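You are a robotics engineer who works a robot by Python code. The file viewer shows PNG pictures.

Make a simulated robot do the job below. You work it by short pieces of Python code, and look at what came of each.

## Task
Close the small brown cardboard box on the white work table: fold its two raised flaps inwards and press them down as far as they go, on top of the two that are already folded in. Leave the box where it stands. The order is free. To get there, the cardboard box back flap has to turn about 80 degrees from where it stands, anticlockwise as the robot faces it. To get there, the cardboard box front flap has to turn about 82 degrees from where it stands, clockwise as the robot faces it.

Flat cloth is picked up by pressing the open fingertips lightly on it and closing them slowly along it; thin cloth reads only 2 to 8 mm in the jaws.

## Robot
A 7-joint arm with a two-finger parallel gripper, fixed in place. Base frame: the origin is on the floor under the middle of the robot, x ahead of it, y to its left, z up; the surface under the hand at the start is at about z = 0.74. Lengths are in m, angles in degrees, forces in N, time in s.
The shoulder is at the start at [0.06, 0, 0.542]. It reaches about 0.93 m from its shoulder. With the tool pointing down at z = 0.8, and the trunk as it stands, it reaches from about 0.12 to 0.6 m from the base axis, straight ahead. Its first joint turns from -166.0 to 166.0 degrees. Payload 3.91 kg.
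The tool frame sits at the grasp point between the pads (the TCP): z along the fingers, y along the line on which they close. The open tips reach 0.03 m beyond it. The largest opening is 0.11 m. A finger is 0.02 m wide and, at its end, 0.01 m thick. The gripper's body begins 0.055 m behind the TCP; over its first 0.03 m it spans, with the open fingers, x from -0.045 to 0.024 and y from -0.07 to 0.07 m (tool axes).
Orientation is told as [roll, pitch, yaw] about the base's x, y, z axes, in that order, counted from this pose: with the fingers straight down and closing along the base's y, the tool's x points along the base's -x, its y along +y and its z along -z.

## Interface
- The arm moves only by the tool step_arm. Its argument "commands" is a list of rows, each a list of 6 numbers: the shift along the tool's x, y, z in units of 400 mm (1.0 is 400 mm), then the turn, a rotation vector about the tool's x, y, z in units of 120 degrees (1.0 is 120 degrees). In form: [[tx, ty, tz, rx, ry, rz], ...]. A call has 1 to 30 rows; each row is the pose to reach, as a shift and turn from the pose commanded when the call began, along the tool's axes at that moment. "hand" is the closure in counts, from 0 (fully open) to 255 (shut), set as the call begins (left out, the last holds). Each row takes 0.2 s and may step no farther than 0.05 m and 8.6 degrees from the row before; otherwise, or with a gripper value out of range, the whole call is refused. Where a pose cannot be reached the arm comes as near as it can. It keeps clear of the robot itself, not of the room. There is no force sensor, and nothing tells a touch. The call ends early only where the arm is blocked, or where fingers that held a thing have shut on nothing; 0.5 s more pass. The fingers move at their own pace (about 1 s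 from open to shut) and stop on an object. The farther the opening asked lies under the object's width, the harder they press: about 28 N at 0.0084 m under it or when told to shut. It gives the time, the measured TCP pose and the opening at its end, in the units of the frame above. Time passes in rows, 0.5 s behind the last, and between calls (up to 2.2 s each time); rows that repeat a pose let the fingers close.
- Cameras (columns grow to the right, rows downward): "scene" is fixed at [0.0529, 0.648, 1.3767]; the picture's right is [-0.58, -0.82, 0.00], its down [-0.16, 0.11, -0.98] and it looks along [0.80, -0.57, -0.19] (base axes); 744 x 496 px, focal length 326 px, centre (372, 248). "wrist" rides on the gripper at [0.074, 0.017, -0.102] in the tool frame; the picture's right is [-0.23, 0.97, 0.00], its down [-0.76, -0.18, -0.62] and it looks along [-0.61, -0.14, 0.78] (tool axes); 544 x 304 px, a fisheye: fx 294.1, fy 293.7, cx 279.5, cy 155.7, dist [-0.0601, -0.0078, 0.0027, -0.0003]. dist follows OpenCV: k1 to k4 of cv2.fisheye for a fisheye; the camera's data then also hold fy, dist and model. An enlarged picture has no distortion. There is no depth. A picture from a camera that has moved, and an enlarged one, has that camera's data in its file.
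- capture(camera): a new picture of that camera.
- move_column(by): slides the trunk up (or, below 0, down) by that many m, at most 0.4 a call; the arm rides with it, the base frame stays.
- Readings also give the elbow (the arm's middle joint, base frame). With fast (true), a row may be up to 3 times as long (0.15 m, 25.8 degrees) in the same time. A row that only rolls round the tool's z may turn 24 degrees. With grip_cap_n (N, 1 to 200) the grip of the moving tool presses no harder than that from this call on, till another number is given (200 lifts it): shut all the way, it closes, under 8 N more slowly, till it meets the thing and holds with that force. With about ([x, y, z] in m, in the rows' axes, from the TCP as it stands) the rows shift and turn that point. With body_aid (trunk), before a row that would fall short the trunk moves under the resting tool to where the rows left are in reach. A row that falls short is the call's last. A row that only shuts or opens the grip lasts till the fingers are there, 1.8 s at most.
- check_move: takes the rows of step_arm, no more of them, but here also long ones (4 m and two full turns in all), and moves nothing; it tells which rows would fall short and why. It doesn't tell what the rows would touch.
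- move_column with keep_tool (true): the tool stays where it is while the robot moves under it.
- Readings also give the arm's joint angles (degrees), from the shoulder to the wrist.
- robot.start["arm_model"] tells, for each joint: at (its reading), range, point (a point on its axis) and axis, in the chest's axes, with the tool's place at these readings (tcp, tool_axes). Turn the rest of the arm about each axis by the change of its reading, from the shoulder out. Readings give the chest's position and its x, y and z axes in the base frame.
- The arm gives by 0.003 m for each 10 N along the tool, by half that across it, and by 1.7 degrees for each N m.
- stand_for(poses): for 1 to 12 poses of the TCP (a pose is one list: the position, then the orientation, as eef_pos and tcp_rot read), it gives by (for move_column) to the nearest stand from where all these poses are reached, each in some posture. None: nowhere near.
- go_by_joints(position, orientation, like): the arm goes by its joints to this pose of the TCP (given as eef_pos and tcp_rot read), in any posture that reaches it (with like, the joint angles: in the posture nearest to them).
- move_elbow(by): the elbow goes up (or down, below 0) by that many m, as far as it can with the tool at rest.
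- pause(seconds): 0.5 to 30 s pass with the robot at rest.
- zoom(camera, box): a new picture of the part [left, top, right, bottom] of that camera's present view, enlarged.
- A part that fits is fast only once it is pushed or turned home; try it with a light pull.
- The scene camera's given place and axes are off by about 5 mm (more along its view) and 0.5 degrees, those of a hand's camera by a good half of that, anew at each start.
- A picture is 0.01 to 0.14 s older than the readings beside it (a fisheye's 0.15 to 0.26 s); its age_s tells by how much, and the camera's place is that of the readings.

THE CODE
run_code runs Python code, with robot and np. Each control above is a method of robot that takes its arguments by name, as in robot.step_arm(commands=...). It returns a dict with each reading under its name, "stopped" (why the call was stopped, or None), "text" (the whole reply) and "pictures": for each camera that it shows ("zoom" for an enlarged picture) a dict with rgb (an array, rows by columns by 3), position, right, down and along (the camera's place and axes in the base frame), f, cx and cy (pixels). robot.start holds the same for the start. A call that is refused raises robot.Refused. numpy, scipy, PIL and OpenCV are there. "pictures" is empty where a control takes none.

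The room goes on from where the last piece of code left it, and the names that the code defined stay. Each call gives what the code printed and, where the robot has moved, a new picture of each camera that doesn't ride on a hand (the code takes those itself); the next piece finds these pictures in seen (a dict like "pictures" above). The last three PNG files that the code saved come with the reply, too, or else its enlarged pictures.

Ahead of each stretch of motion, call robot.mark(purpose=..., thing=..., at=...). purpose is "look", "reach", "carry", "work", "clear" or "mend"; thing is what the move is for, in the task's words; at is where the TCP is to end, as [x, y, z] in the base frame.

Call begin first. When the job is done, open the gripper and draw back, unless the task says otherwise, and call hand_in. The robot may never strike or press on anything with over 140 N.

Request:
begin()

```text
The code runs in /workdir/runs/start0.
t: 0.0
eef_pos: [0.5635, -0.0744, 0.8296]
tcp_rot: [0.0, -0.1, 0.0]
grip_width: 0.11
joint angles: [8.4, 28.2, 0.0, 36.5, 0.0, 115.1, -8.3]
elbow: [0.268, -0.0317, 0.8556]
trunk travel left (down, up): [-0.097, 0.093]
chest position: [0.0014, 0.0001, 0.5416]
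chest axes: [[1.0, 0.0, -0.0025], [0.0, 1.0, -0.0007], [0.0025, 0.0007, 1.0]]
at 0 s; pictures: scene
```

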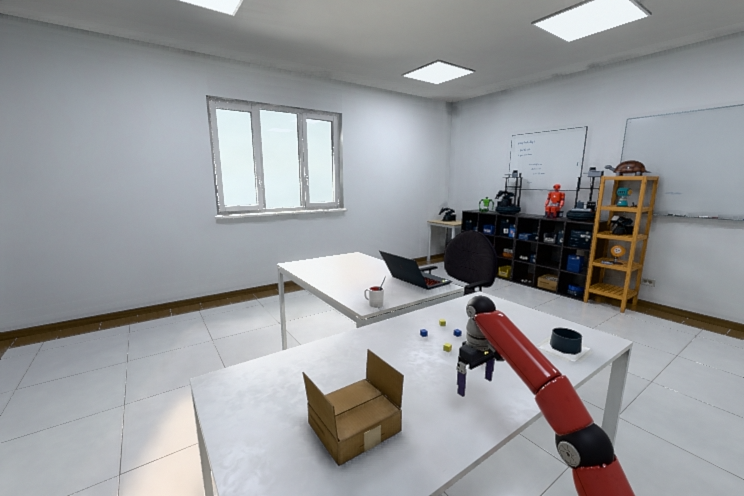

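```python
print(robot.start.keys())
print(robot.start['arm_model'])
from PIL import Image
z=robot.zoom(camera='scene',box=[280,335,430,475])
print(z['text'])
p=z['pictures']['zoom']; print({k:v for k,v in p.items() if k!='rgb'}, p['rgb'].shape)
Image.fromarray(p['rgb']).save('z0.png')
zp0=p
w=robot.capture(camera='wrist')
p=w['pictures']['wrist']; print({k:v for k,v in p.items() if k!='rgb'})
Image.fromarray(p['rgb']).save('w0.png')
wp0=p
print({k:v for k,v in robot.start['pictures']['scene'].items() if k!='rgb'})
```

```text
dict_keys(['stopped', 'text', 't', 'eef_pos', 'tcp_rot', 'grip_width', 'joint angles', 'elbow', 'trunk travel left (down, up)', 'chest position', 'chest axes', 'pictures', 'arm_model'])
{'at': [8.41, 28.19, 0.05, 36.46, 0.01, 115.09, -8.33], 'range': [[-164.0, 164.0], [-84.0, 118.0], [-147.0, 147.0], [2.0, 147.0], [-164.0, 164.0], [-115.0, 115.0], [-172.0, 172.0]], 'point': [[0.0591, -0.0002, -0.1671], [0.0587, -0.0004, 0.0004], [0.1109, -0.0082, 0.0995], [0.266, -0.0313, 0.3129], [0.3486, -0.0436, 0.3948], [0.5584, -0.0746, 0.4959], [0.5589, -0.0745, 0.4259]], 'axis': [[0.0025, 0.0007, -1.0], [0.1462, 0.9893, 0.001], [0.4651, -0.0697, 0.8825], [0.1455, 0.9894, 0.0014], [0.893, -0.1319, 0.4302], [0.1454, 0.9894, 0.0016], [0.0071, 0.0005, -1.0]], 'slides': [False, False, False, False, False, False, False], 'tcp': [0.5599, -0.0745, 0.2909], 'tool_axes': [[-1.0, 0.0005, -0.0071], [0.0005, 1.0, 0.0005], [0.0071, 0.0005, -1.0]]}
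3.54 times; it has an f, cx and cy of its own
{'position': array([0.0529, 0.648 , 1.3767]), 'right': array([-0.577 , -0.8168,  0.    ]), 'down': array([-0.1573,  0.1111, -0.9813]), 'along': array([ 0.8015, -0.5662, -0.1925]), 'f': 1153.1, 'cx': 432.2, 'cy': -308.2, 'age_s': 0.12} (496, 744, 3)
{'position': array([ 0.4904, -0.0565,  0.9332]), 'right': array([2.280e-01, 9.736e-01, 6.000e-04]), 'down': array([ 0.7595, -0.1783,  0.6255]), 'along': array([ 0.6092, -0.1422, -0.7802]), 'f': 294.1, 'cx': 279.5, 'cy': 155.7, 'fy': 293.7, 'dist': array([-0.0601, -0.0078,  0.0027, -0.0003]), 'model': 'fisheye', 'age_s': 0.182}
{'position': array([0.0529, 0.648 , 1.3767]), 'right': array([-0.577 , -0.8168,  0.    ]), 'down': array([-0.1573,  0.1111, -0.9813]), 'along': array([ 0.8015, -0.5662, -0.1925]), 'f': 325.5, 'cx': 372.0, 'cy': 248.0, 'age_s': 0.12}
at 0 s; pictures: z0.png, w0.png
```

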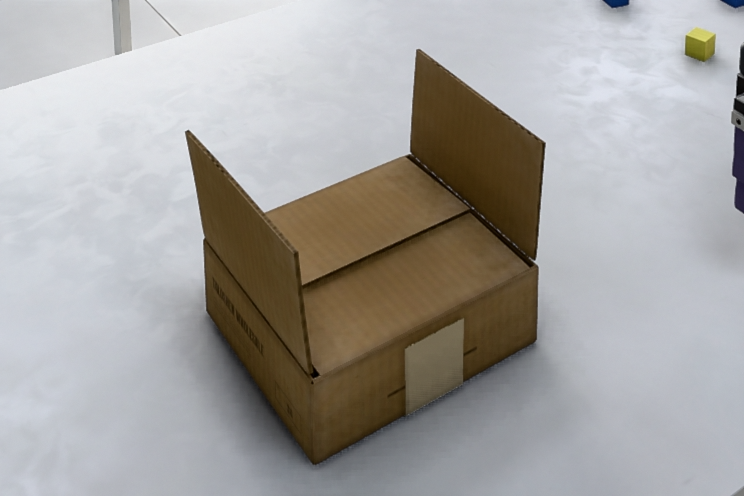

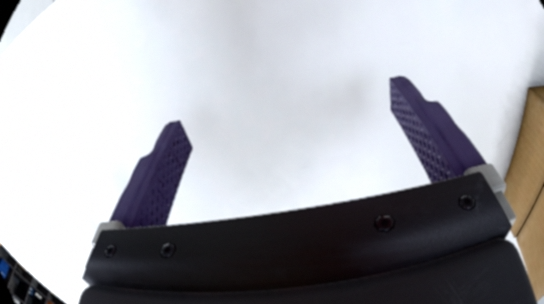

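```python
def ray(p,u,v):
    d=p['along']+p['right']*(u-p['cx'])/p['f']+p['down']*(v-p['cy'])/p.get('fy',p['f'])
    return d/np.linalg.norm(d)
def hit(p,u,v,z):
    d=ray(p,u,v); return p['position']+d*(z-p['position'][2])/d[2]
for n,(u,v) in dict(nl=(315,464),nr=(537,341),fl=(207,311)).items():
    print(n,hit(zp0,u,v,0.74))
zs=[]
for i,b in enumerate([[295,365,379,421+28],[345,340,429,424],[310,400,409,470]]):
    z=robot.zoom(camera='scene',box=b);p=z['pictures']['zoom'];zs.append(p);print(z['text'],p['f'],p['cx'],p['cy'])
    Image.fromarray(p['rgb']).resize((1488,992),Image.LANCZOS).save(f'z{i+1}.png')
```

```text
nl [0.61852701 0.34167326 0.74      ]
nr [0.61740072 0.15410526 0.74      ]
fl [0.78719123 0.34089183 0.74      ]
5.90 times; it has an f, cx and cy of its own 1921.9 578.7 -690.9
5.90 times; it has an f, cx and cy of its own 1921.9 283.4 -543.2
7.09 times; it has an f, cx and cy of its own 2306.3 460.6 -1077.0
at 0 s; pictures: z1.png, z2.png, z3.png
```

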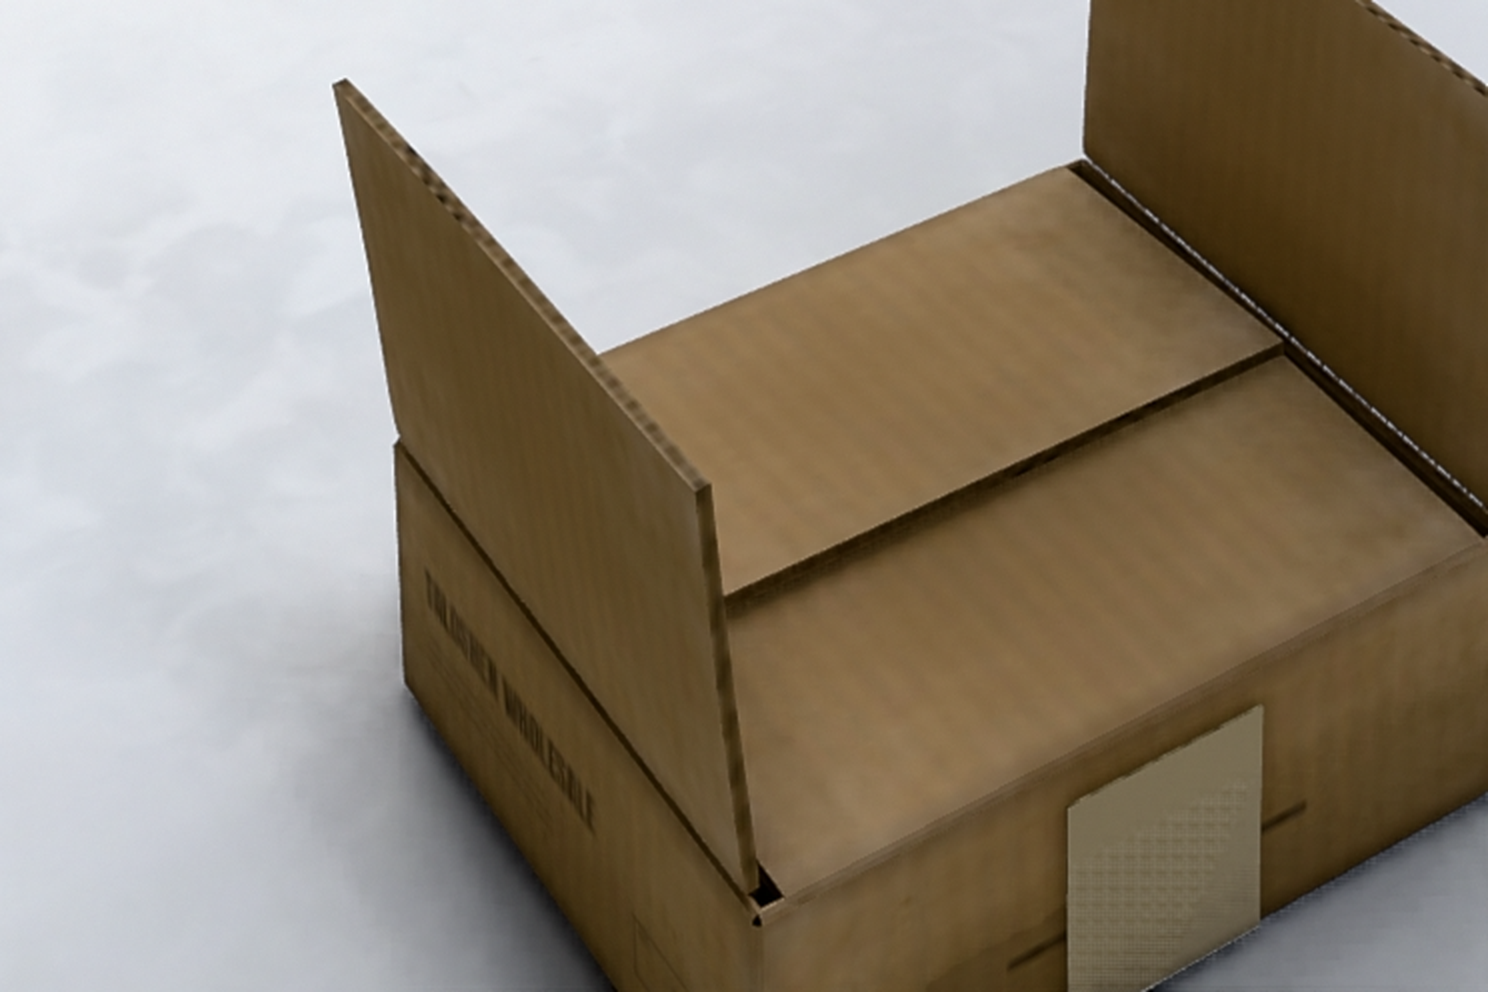

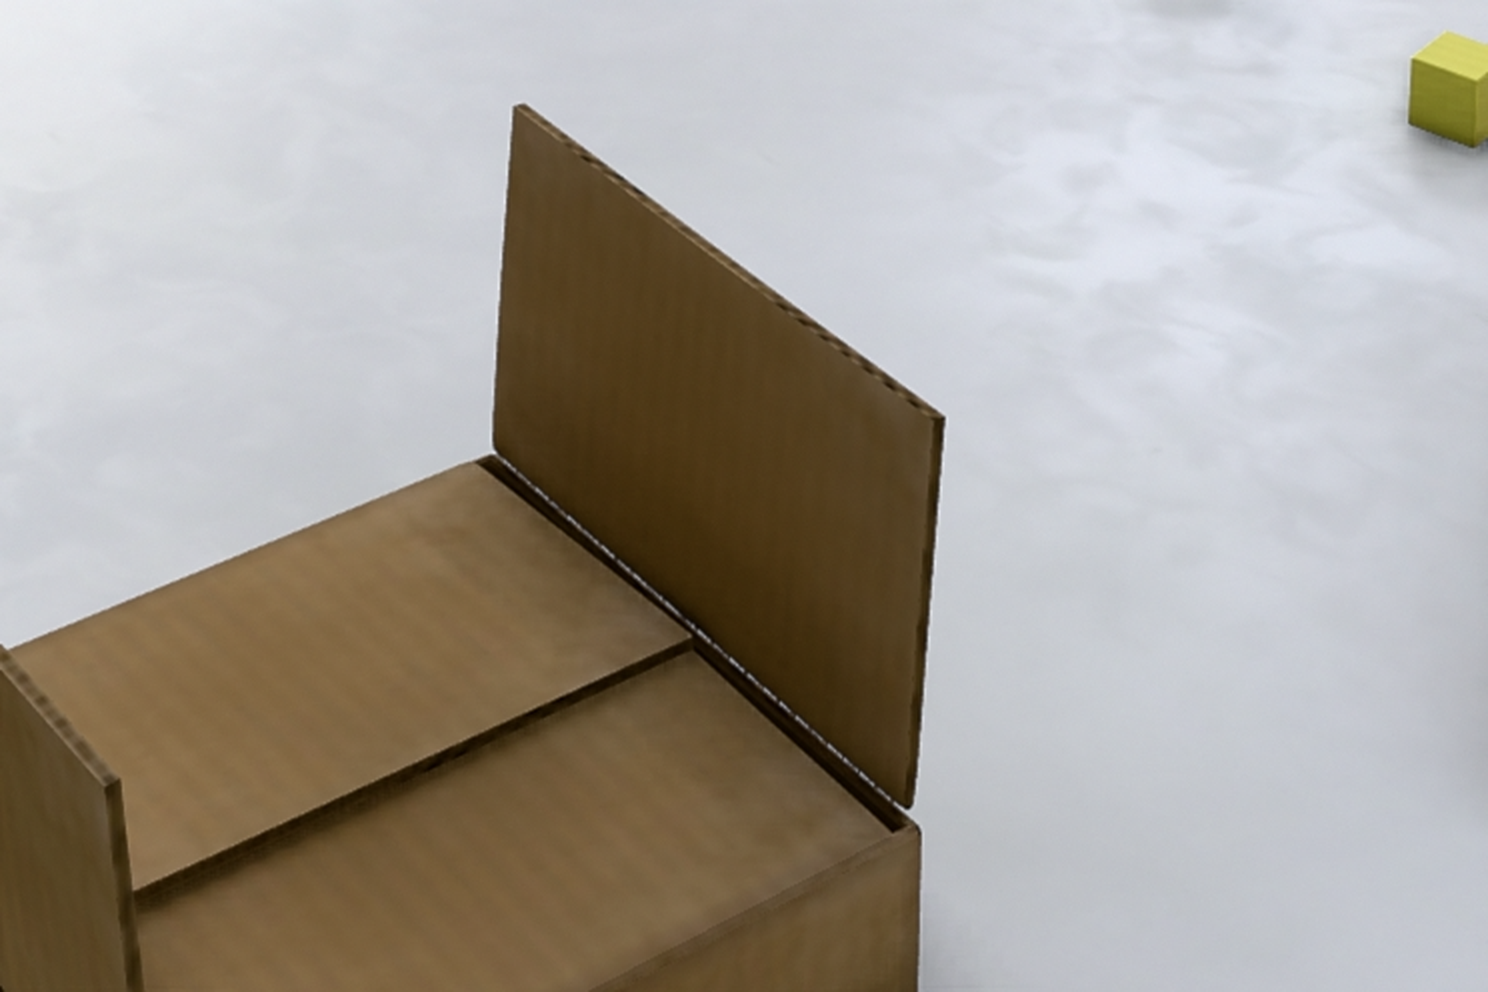

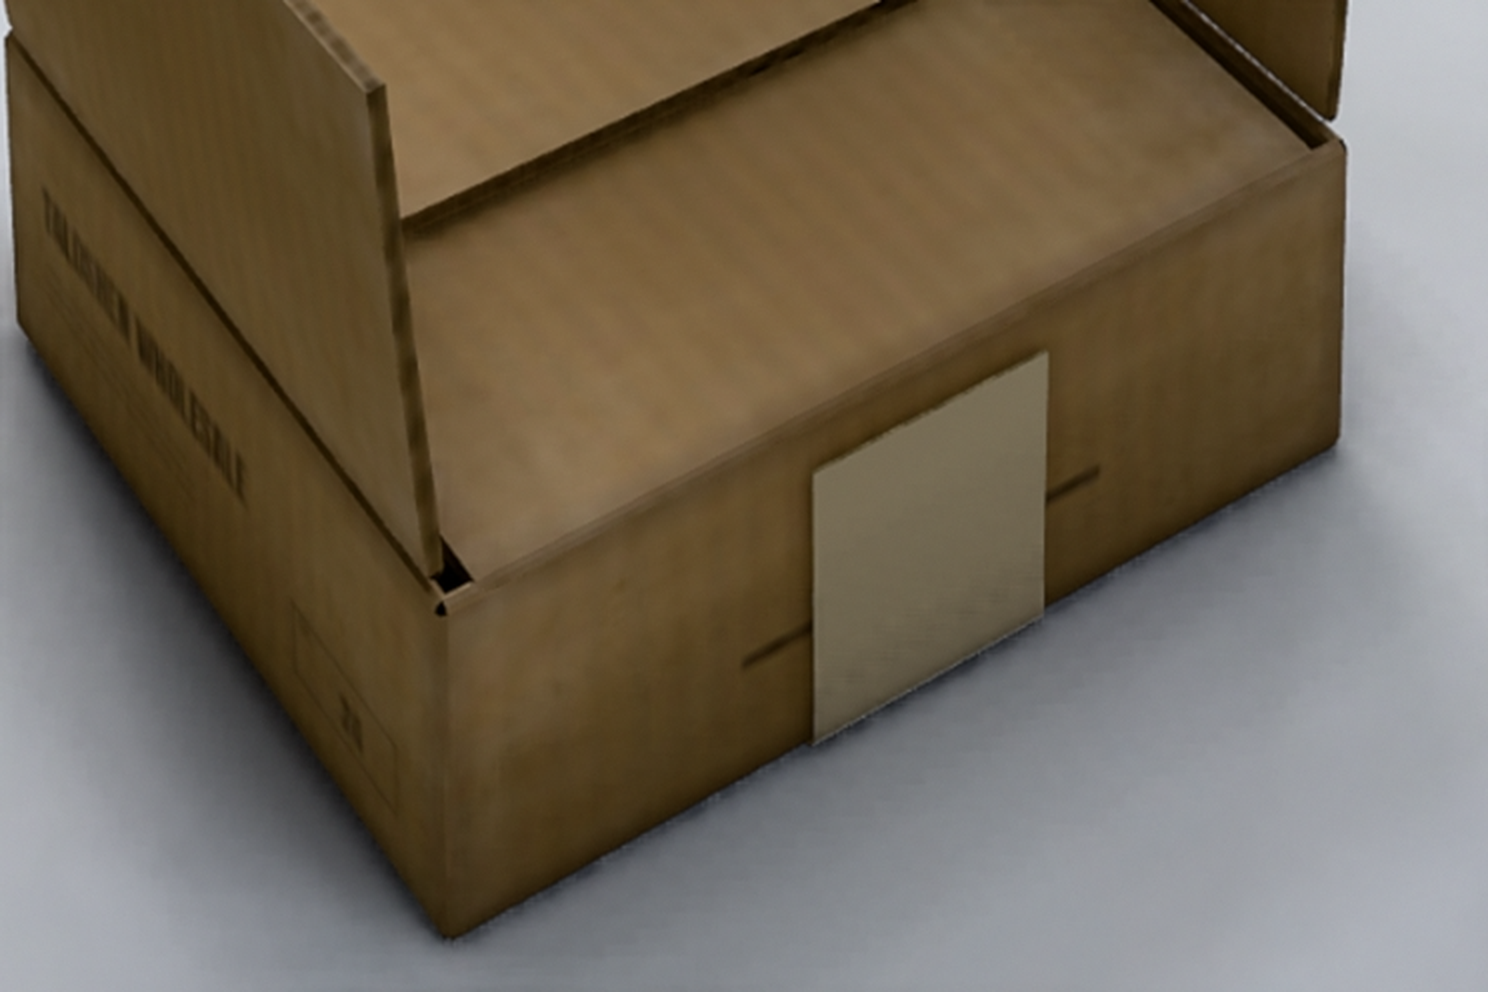

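```python
def hitx(p,u,v,x):
    d=ray(p,u,v); return p['position']+d*(x-p['position'][0])/d[0]
def hity(p,u,v,y):
    d=ray(p,u,v); return p['position']+d*(y-p['position'][1])/d[1]
np.set_printoptions(precision=4,suppress=True)
print('bottom',hit(zs[2],450/2,938/2,.74),hit(zs[2],1338/2,442/2,.74),hit(zs[2],18/2,322/2,.74))
print('top nl',hitx(zs[2],443/2,606/2,.618),'top nr',hitx(zs[2],1344/2,143/2,.618),'top fl',hitx(zs[2],7/2,36/2,.787))
print('L flap near tip',hitx(zs[0],703/2,486/2,.621),'base',hitx(zs[0],752/2,893/2,.621),'far tip',hitx(zs[0],341/2,82/2,.784),'far base',hitx(zs[0],400/2,433/2,.784))
print('R flap near tip',hitx(zs[1],939/2,417/2,.621),'base',hitx(zs[1],908/2,805/2,.621),'far tip',hitx(zs[1],520/2,105/2,.784),'far base',hitx(zs[1],497/2,449/2,.784))
print('inner',hity(zs[1],692/2,637/2,.162),hity(zs[1],692/2,652/2,.162),hity(zs[1],475/2,461/2,.162),hity(zs[1],893/2,833/2,.162))
def proj(p,X):
    d=np.array(X)-p['position']; x,y,z=d@p['right'],d@p['down'],d@p['along']
    if p.get('model')=='fisheye':
        r=np.hypot(x,y); th=np.arctan2(r,z); k=p['dist']; td=th*(1+k[0]*th**2+k[1]*th**4+k[2]*th**6+k[3]*th**8)
        return np.array([p['cx']+p['f']*td*x/r,p['cy']+p['fy']*td*y/r])
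    return np.array([p['cx']+p['f']*x/z,p['cy']+p['f']*y/z])
for X in [[.618,.154,.74],[.618,.154,.81],[.787,.154,.74]]: print(proj(wp0,X))
z=robot.zoom(camera='scene',box=[430,290,530,410]);p=z['pictures']['zoom'];zg=p
Image.fromarray(p['rgb']).resize((1488,992),Image.LANCZOS).save('z1.png')
for y in (-.06,.06): print(2*proj(p,[.5635,-.0744+y,.7996]))
Image.fromarray(wp0['rgb']).resize((1632,912),Image.LANCZOS).save('w0.png')
```

```text
bottom [0.6182 0.3423 0.74  ] [0.6178 0.1543 0.74  ] [0.7877 0.3412 0.74  ]
top nl [0.618  0.3423 0.8024] top nr [0.618  0.1542 0.8024] top fl [0.787  0.3412 0.8021]
L flap near tip [0.621  0.3503 0.8974] base [0.621  0.342  0.8057] far tip [0.784  0.3515 0.8977] far base [0.784  0.3413 0.8065]
R flap near tip [0.621  0.1482 0.8981] base [0.621  0.1549 0.8065] far tip [0.784  0.1459 0.8988] far base [0.784  0.1532 0.8063]
inner [0.6903 0.162  0.8106] [0.6903 0.162  0.8067] [0.7809 0.162  0.8078] [0.6176 0.162  0.8048]
[518.1077  93.0869]
[558.3384 134.6556]
[485.8932 206.3022]
[813.248 767.397]
[591.7168 892.037 ]
at 0 s; pictures: z1.png, w0.png
```

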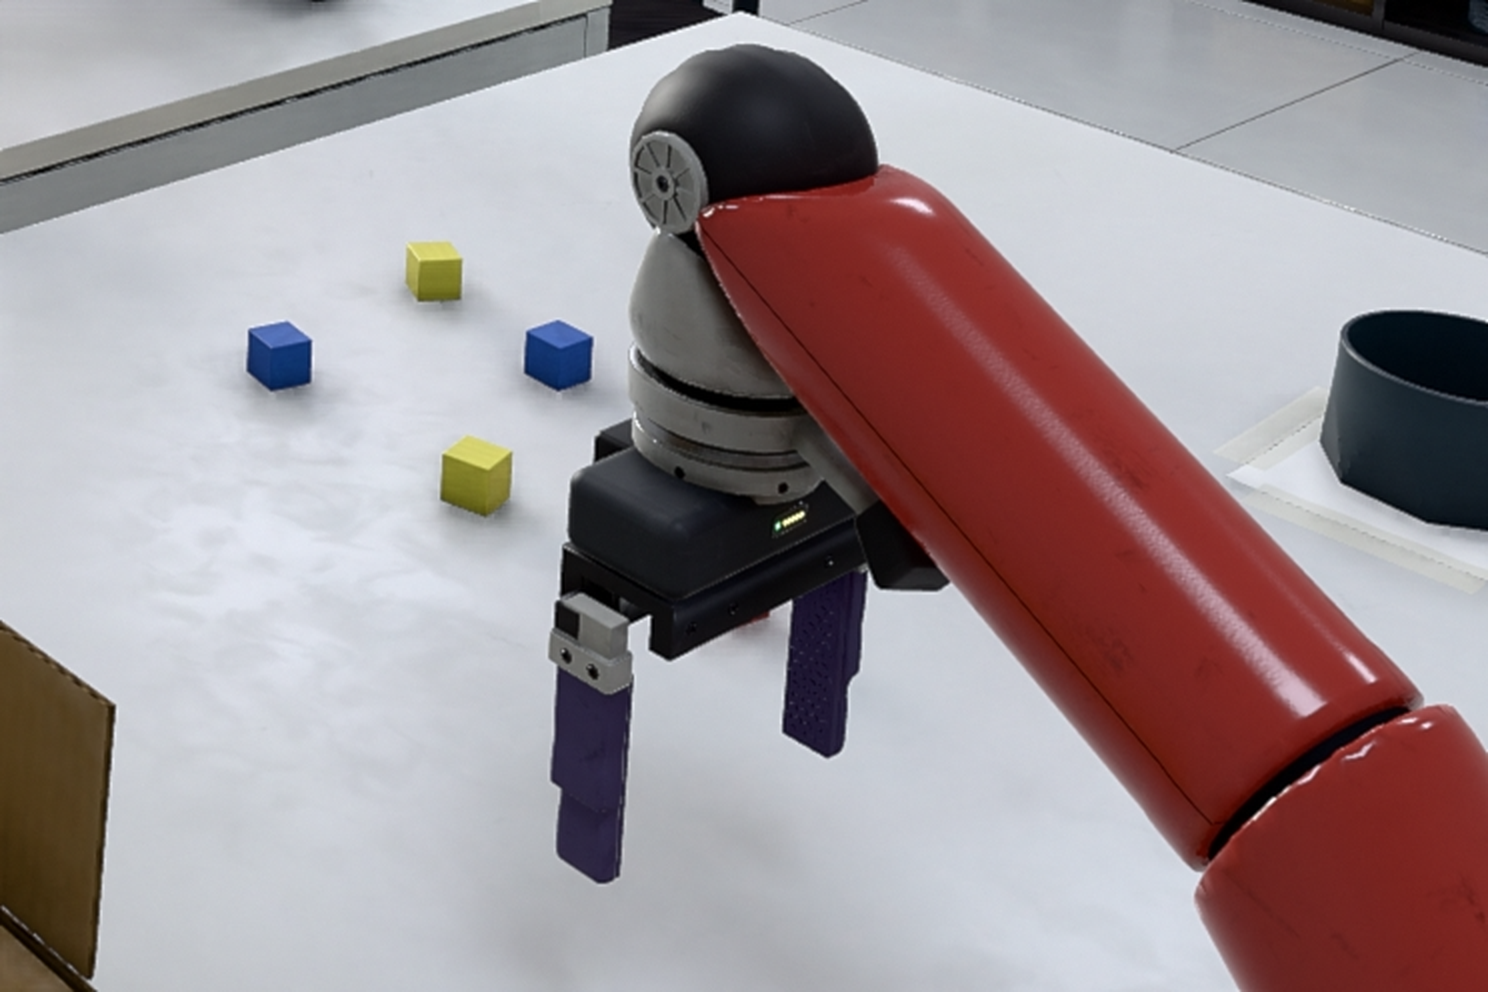

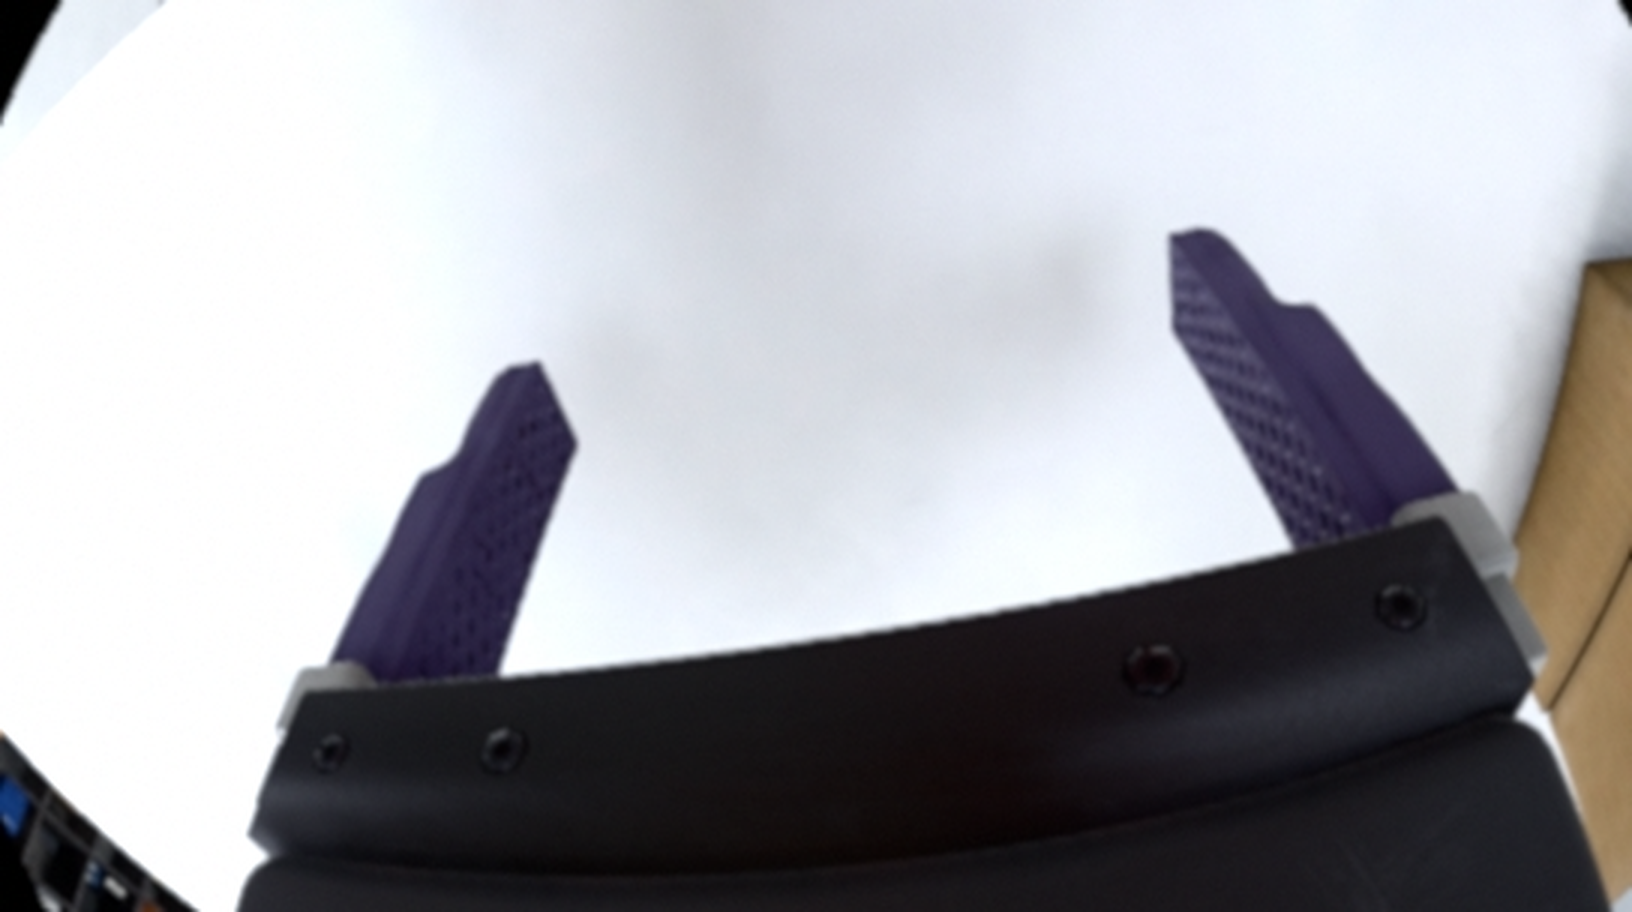

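```python
import cv2
from scipy.spatial.transform import Rotation as Rot, Slerp
def rayf(p,u,v):
    K=np.array([[p['f'],0,p['cx']],[0,p['fy'],p['cy']],[0,0,1.]])
    x,y=cv2.fisheye.undistortPoints(np.array([[[u,v]]],float),K,np.array(p['dist'],float))[0,0]
    d=p['along']+x*p['right']+y*p['down']; return d/np.linalg.norm(d)
def tri(*rs):
    A=np.zeros((3,3));b=np.zeros(3)
    for o,d in rs:
        M=np.eye(3)-np.outer(d,d);A+=M;b+=M@o
    X=np.linalg.solve(A,b); return X,[round(float(np.linalg.norm(np.cross(X-o,d))),4) for o,d in rs]
def corr(p,deg=0.4):
    q=dict(p);R=Rot.from_rotvec(-np.radians(deg)*p['right']/np.linalg.norm(p['right'])).as_matrix()
    for k in('right','down','along'): q[k]=R@p[k]
    return q
for deg in (0,.3,.4,.5):
    print(deg,[2*proj(corr(zg,deg),[.5635,-.0744+y,.7996]) for y in(-.058,.058)])
    q=corr(zs[2],deg)
    print(tri((q['position'],ray(q,1338/2,442/2)),(wp0['position'],rayf(wp0,1587/3,265/3))), hit(q,1338/2,442/2,.74),hit(q,450/2,938/2,.74))
d=rayf(wp0,1587/3,265/3);print(wp0['position']+d*(.74-wp0['position'][2])/d[2])
sp=robot.start['pictures']['scene']
print('table',hit(sp,440,490,.74),hit(sp,632,343,.74),hit(sp,190,379,.74))
for pitch,yaw in [(-45,0),(-45,12),(-50,0),(-50,10),(-55,0)]:
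    print(pitch,yaw,robot.stand_for(poses=[[.665,.13,.905,0,pitch,0],[.665,.23,.835,0,pitch,0],[.66,.38,.945,0,pitch,yaw],[.66,.38,.905,0,pitch,yaw],[.66,.27,.835,0,pitch,yaw]])['text'])
```

```text
0 [array([809.8122, 769.3301]), array([595.6842, 889.8049])]
(array([0.6086, 0.1619, 0.7494]), [0.0006, 0.0006]) [0.6178 0.1543 0.74  ] [0.6182 0.3423 0.74  ]
0.3 [array([807.7465, 752.851 ]), array([593.9062, 872.779 ])]
(array([0.608 , 0.1636, 0.7465]), [0.0015, 0.0015]) [0.6117 0.1592 0.74  ] [0.6126 0.3458 0.74  ]
0.4 [array([807.0658, 747.3736]), array([593.3199, 867.1218])]
(array([0.6078, 0.1642, 0.7455]), [0.0022, 0.0022]) [0.6096 0.1609 0.74  ] [0.6107 0.347  0.74  ]
0.5 [array([806.3889, 741.9041]), array([592.7368, 861.4734])]
(array([0.6076, 0.1648, 0.7445]), [0.0029, 0.0029]) [0.6076 0.1625 0.74  ] [0.6088 0.3481 0.74  ]
[0.6139 0.1725 0.74  ]
table [0.4424 0.1962 0.74  ] [ 0.4447 -0.9291  0.74  ] [1.2027 0.5778 0.74  ]
-45 0 by: None
-45 12 by: None
-50 0 by: None
-50 10 by: None
-55 0 by: None
at 0 s; pictures: scene
```

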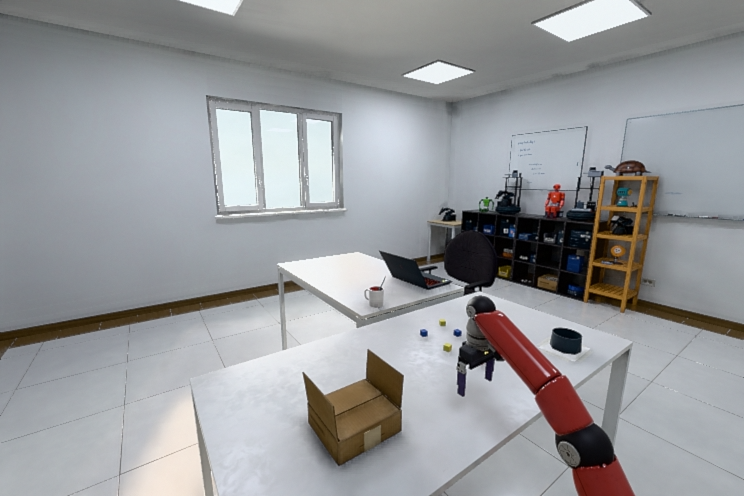

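```python
for P in [[.665,.13,.905],[.665,.23,.835],[.66,.38,.945],[.66,.38,.905],[.645,.38,.905],[.66,.27,.835]]:
    print(P,[(pi,ya,robot.stand_for(poses=[P+[0,pi,ya]])['by']) for pi,ya in [(-45,0),(-45,15),(-50,0),(-50,15),(-55,0),(-55,15),(-60,0),(-60,15),(-65,10)]])
am=robot.start['arm_model']
pts=np.array(am['point']);print(np.linalg.norm(pts[3]-pts[1]),np.linalg.norm(pts[5]-pts[3]))
```

```text
[0.665, 0.13, 0.905] [(-45, 0, None), (-45, 15, None), (-50, 0, 0.0), (-50, 15, 0.0), (-55, 0, 0.0), (-55, 15, 0.0), (-60, 0, 0.0), (-60, 15, 0.0), (-65, 10, 0.0)]
[0.665, 0.23, 0.835] [(-45, 0, 0.0), (-45, 15, 0.0), (-50, 0, 0.0), (-50, 15, 0.0), (-55, 0, 0.0), (-55, 15, 0.0), (-60, 0, 0.0), (-60, 15, 0.0), (-65, 10, 0.0)]
[0.66, 0.38, 0.945] [(-45, 0, None), (-45, 15, None), (-50, 0, None), (-50, 15, None), (-55, 0, None), (-55, 15, None), (-60, 0, None), (-60, 15, None), (-65, 10, None)]
[0.66, 0.38, 0.905] [(-45, 0, None), (-45, 15, None), (-50, 0, None), (-50, 15, None), (-55, 0, None), (-55, 15, None), (-60, 0, None), (-60, 15, None), (-65, 10, None)]
[0.645, 0.38, 0.905] [(-45, 0, None), (-45, 15, None), (-50, 0, None), (-50, 15, None), (-55, 0, None), (-55, 15, None), (-60, 0, None), (-60, 15, None), (-65, 10, None)]
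[0.66, 0.27, 0.835] [(-45, 0, 0.0), (-45, 15, 0.0), (-50, 0, 0.0), (-50, 15, 0.0), (-55, 0, 0.0), (-55, 15, 0.0), (-60, 0, 0.0), (-60, 15, 0.0), (-65, 10, 0.0)]
0.37627695916704756 0.3476516215984042
at 0 s; pictures: scene
```

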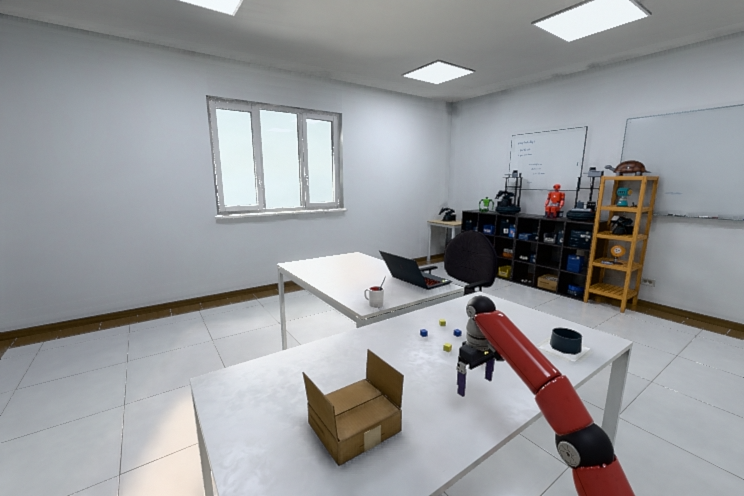

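```python
R0=np.diag([-1.,1,-1])
def RR(rpy): return Rot.from_euler('xyz',rpy,degrees=True).as_matrix()@R0
def rows(poses):
    p0,Rc=cmd
    return [list(Rc.T@(np.array(p)-p0)/.4)+list(np.degrees(Rot.from_matrix(Rc.T@R).as_rotvec())/120) for p,R in poses]
def go(poses,**k):
    global cmd
    r=robot.step_arm(commands=[[float(x) for x in w] for w in rows(poses)],**k)
    print(r['text'])
    cmd=(np.array(poses[-1][0],float),poses[-1][1]) if not r['stopped'] else (np.array(r['eef_pos']),RR(r['tcp_rot']))
    return r
def line(a,b,n,ease=True):
    s=Slerp([0,1],Rot.from_matrix([a[1],b[1]]));out=[]
    for i in range(1,n+1):
        t=i/n
        if ease: t=.5*t+.5*(3*t*t-2*t**3)
        out.append((np.array(a[0])*(1-t)+np.array(b[0])*t,s(min(t,1)).as_matrix()))
    return out
pre=(np.array([.670,.122,.912]),RR([0,-50,0]))
robot.mark(purpose='reach',thing='cardboard box back flap',at=pre[0].tolist())
r=robot.move_column(by=0.09);print(r['text'])
cmd=(np.array(r['eef_pos']),RR(r['tcp_rot']))
path=line(cmd,pre,9)
c=robot.check_move(commands=rows(path));print(c['text'])
```

```text
t: 1.6
eef_pos: [0.565, -0.0739, 0.9183]
tcp_rot: [-0.1, -0.1, 0.0]
grip_width: 0.11
joint angles: [8.3, 28.3, -0.1, 36.4, 0.0, 115.2, -8.4]
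elbow: [0.2691, -0.0311, 0.9425]
trunk travel left (down, up): [-0.187, 0.003]
chest position: [0.001, 0.001, 0.6304]
chest axes: [[1.0, 0.0, -0.0026], [0.0, 1.0, -0.0007], [0.0026, 0.0007, 1.0]]
every row is in reach
at 2 s; pictures: scene
```

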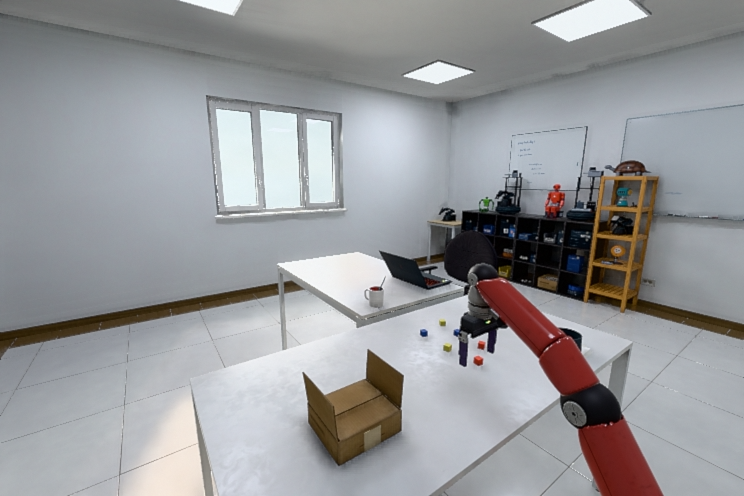

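```python
r=go(path,hand=255)
def look(box=[285,320,450,475]):
    w=robot.capture(camera='wrist')['pictures']['wrist']
    z=robot.zoom(camera='scene',box=box)['pictures']['zoom']
    Image.fromarray(w['rgb']).resize((1632,912),Image.LANCZOS).save('w.png')
    Image.fromarray(z['rgb']).resize((1488,992),Image.LANCZOS).save('z.png')
    return w,z
w1,z1=look()
```

```text
t: 3.9
eef_pos: [0.6701, 0.1231, 0.9135]
tcp_rot: [0.0, -49.9, 0.2]
grip_width: 0.0
joint angles: [-13.9, 13.4, 1.6, 73.1, -16.7, 45.7, 21.6]
elbow: [0.1808, 0.0317, 0.9881]
joints allow a turn about the tool's z of: [160.0, -200.0]
trunk travel left (down, up): [-0.187, 0.003]
chest position: [0.001, 0.0001, 0.6327]
chest axes: [[1.0, 0.0, -0.002], [0.0, 1.0, -0.0017], [0.002, 0.0017, 1.0]]
at 4 s; pictures: scene, w.png, z.png
```

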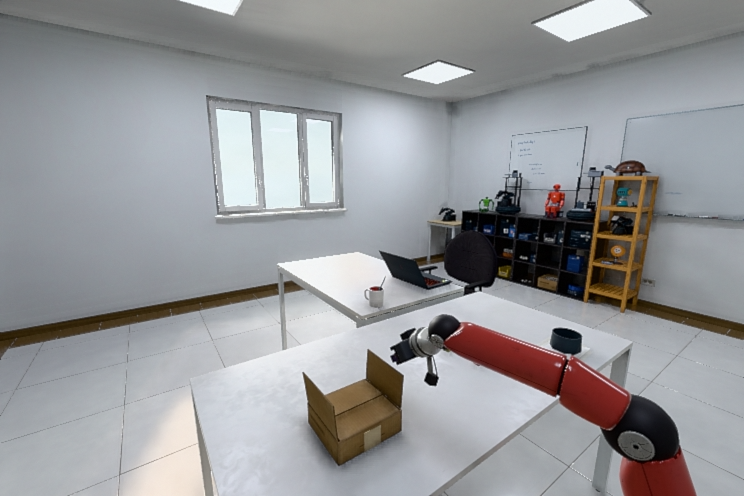

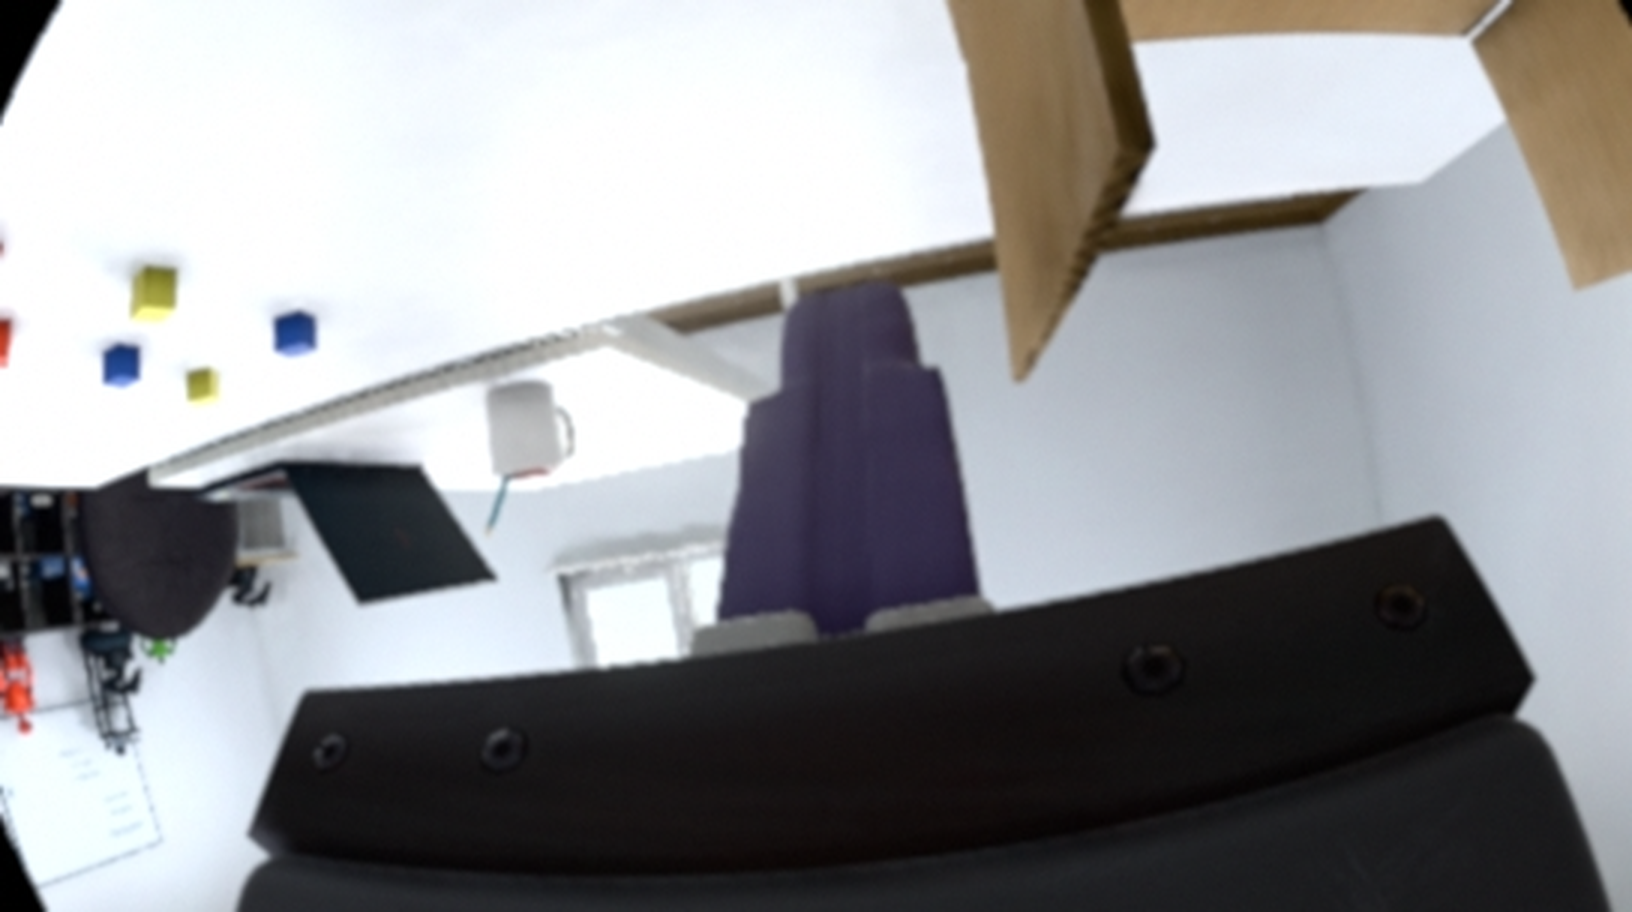

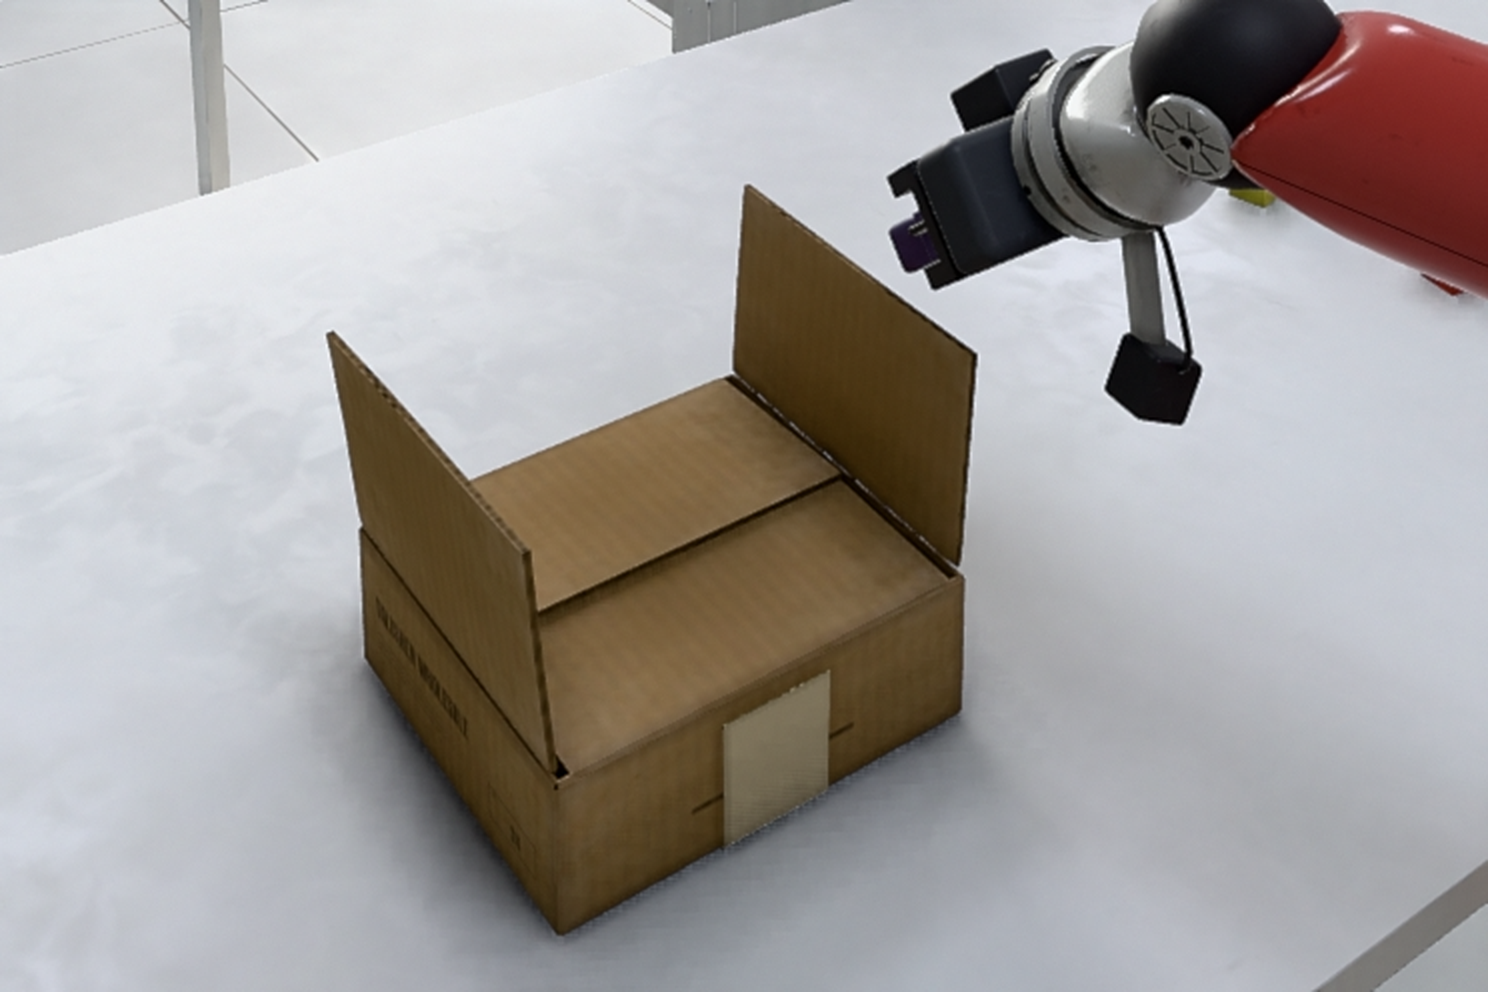

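```python
P=np.array(r['eef_pos']);Rm=RR(r['tcp_rot'])
for t in ([.01,0,.03],[.01,.01,.03],[.01,-.01,.03],[-.01,.01,.03]): print(t,3*proj(w1,P+Rm@t),2*proj(corr(z1,.35),P+Rm@t))
for deg in (0,.35):
  q=corr(z1,deg)
  for n,a,b in [('R near tip',(974,354),(1136,150)),('R far tip',(748,185),(1020,380)),('L far tip',(335,332),(1577,290)),('L far base',(365,524),(1472,42))]:
    print(deg,n,tri((q['position'],ray(q,a[0]/2,a[1]/2)),(w1['position'],rayf(w1,b[0]/3,b[1]/3))))
P0=np.array(robot.start['eef_pos']);Rs=RR(robot.start['tcp_rot'])
for t in ([.01,.055,.03],[-.01,.055,.03],[.01,-.055,.03],[-.01,-.055,.03]): print(t,3*proj(wp0,P0+Rs@t))
```

```text
[0.01, 0, 0.03] [819.9021 285.9879] [918.4828 272.9305]
[0.01, 0.01, 0.03] [878.3078 274.0812] [900.4592 280.263 ]
[0.01, -0.01, 0.03] [762.5735 298.3205] [936.2806 265.6899]
[-0.01, 0.01, 0.03] [901.4005 372.1662] [882.2023 234.9152]
0 R near tip (array([0.6099, 0.1583, 0.903 ]), [0.0038, 0.0038])
0 R far tip (array([0.7707, 0.1569, 0.9034]), [0.0044, 0.0044])
0 L far tip (array([0.7688, 0.3564, 0.9031]), [0.0036, 0.0036])
0 L far base (array([0.7699, 0.3459, 0.8131]), [0.0027, 0.0027])
0.35 R near tip (array([0.6085, 0.1591, 0.9009]), [0.0011, 0.0011])
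0.35 R far tip (array([0.7669, 0.1582, 0.9016]), [0.0016, 0.0016])
0.35 L far tip (array([0.7676, 0.3571, 0.9008]), [0.0009, 0.0009])
0.35 L far base (array([0.7692, 0.3472, 0.8103]), [0.0001, 0.0001])
[0.01, 0.055, 0.03] [1136.7824  217.7132]
[-0.01, 0.055, 0.03] [1143.5104  317.4771]
[0.01, -0.055, 0.03] [530.5013 344.3252]
[-0.01, -0.055, 0.03] [570.7603 429.1028]
at 4 s; pictures: none, as the robot has not moved
```

```python
def arcR(ph,rr=.074):
    a=np.radians(ph)
    return (np.array([.670,.162+rr*np.cos(a)-.002*np.sin(a)-.009,.809+rr*np.sin(a)+.002*np.cos(a)+.026]),RR([0,-50,0]))
robot.mark(purpose='work',thing='cardboard box back flap',at=arcR(0)[0].tolist())
r=go([arcR(a) for a in (104,96,88,80,72,64)])
w2,z2=look()
```

```text
t: 6.3
eef_pos: [0.6692, 0.1835, 0.9051]
tcp_rot: [-0.1, -50.1, 0.2]
grip_width: 0.0
joint angles: [-21.0, 16.4, 1.4, 70.2, -23.2, 47.8, 30.5]
elbow: [0.192, 0.0509, 0.98]
joints allow a turn about the tool's z of: [150.0, -210.0]
trunk travel left (down, up): [-0.187, 0.003]
chest position: [0.001, 0.0003, 0.6327]
chest axes: [[1.0, 0.0, -0.0021], [0.0, 1.0, -0.002], [0.0021, 0.002, 1.0]]
at 6 s; pictures: scene, w.png, z.png
```

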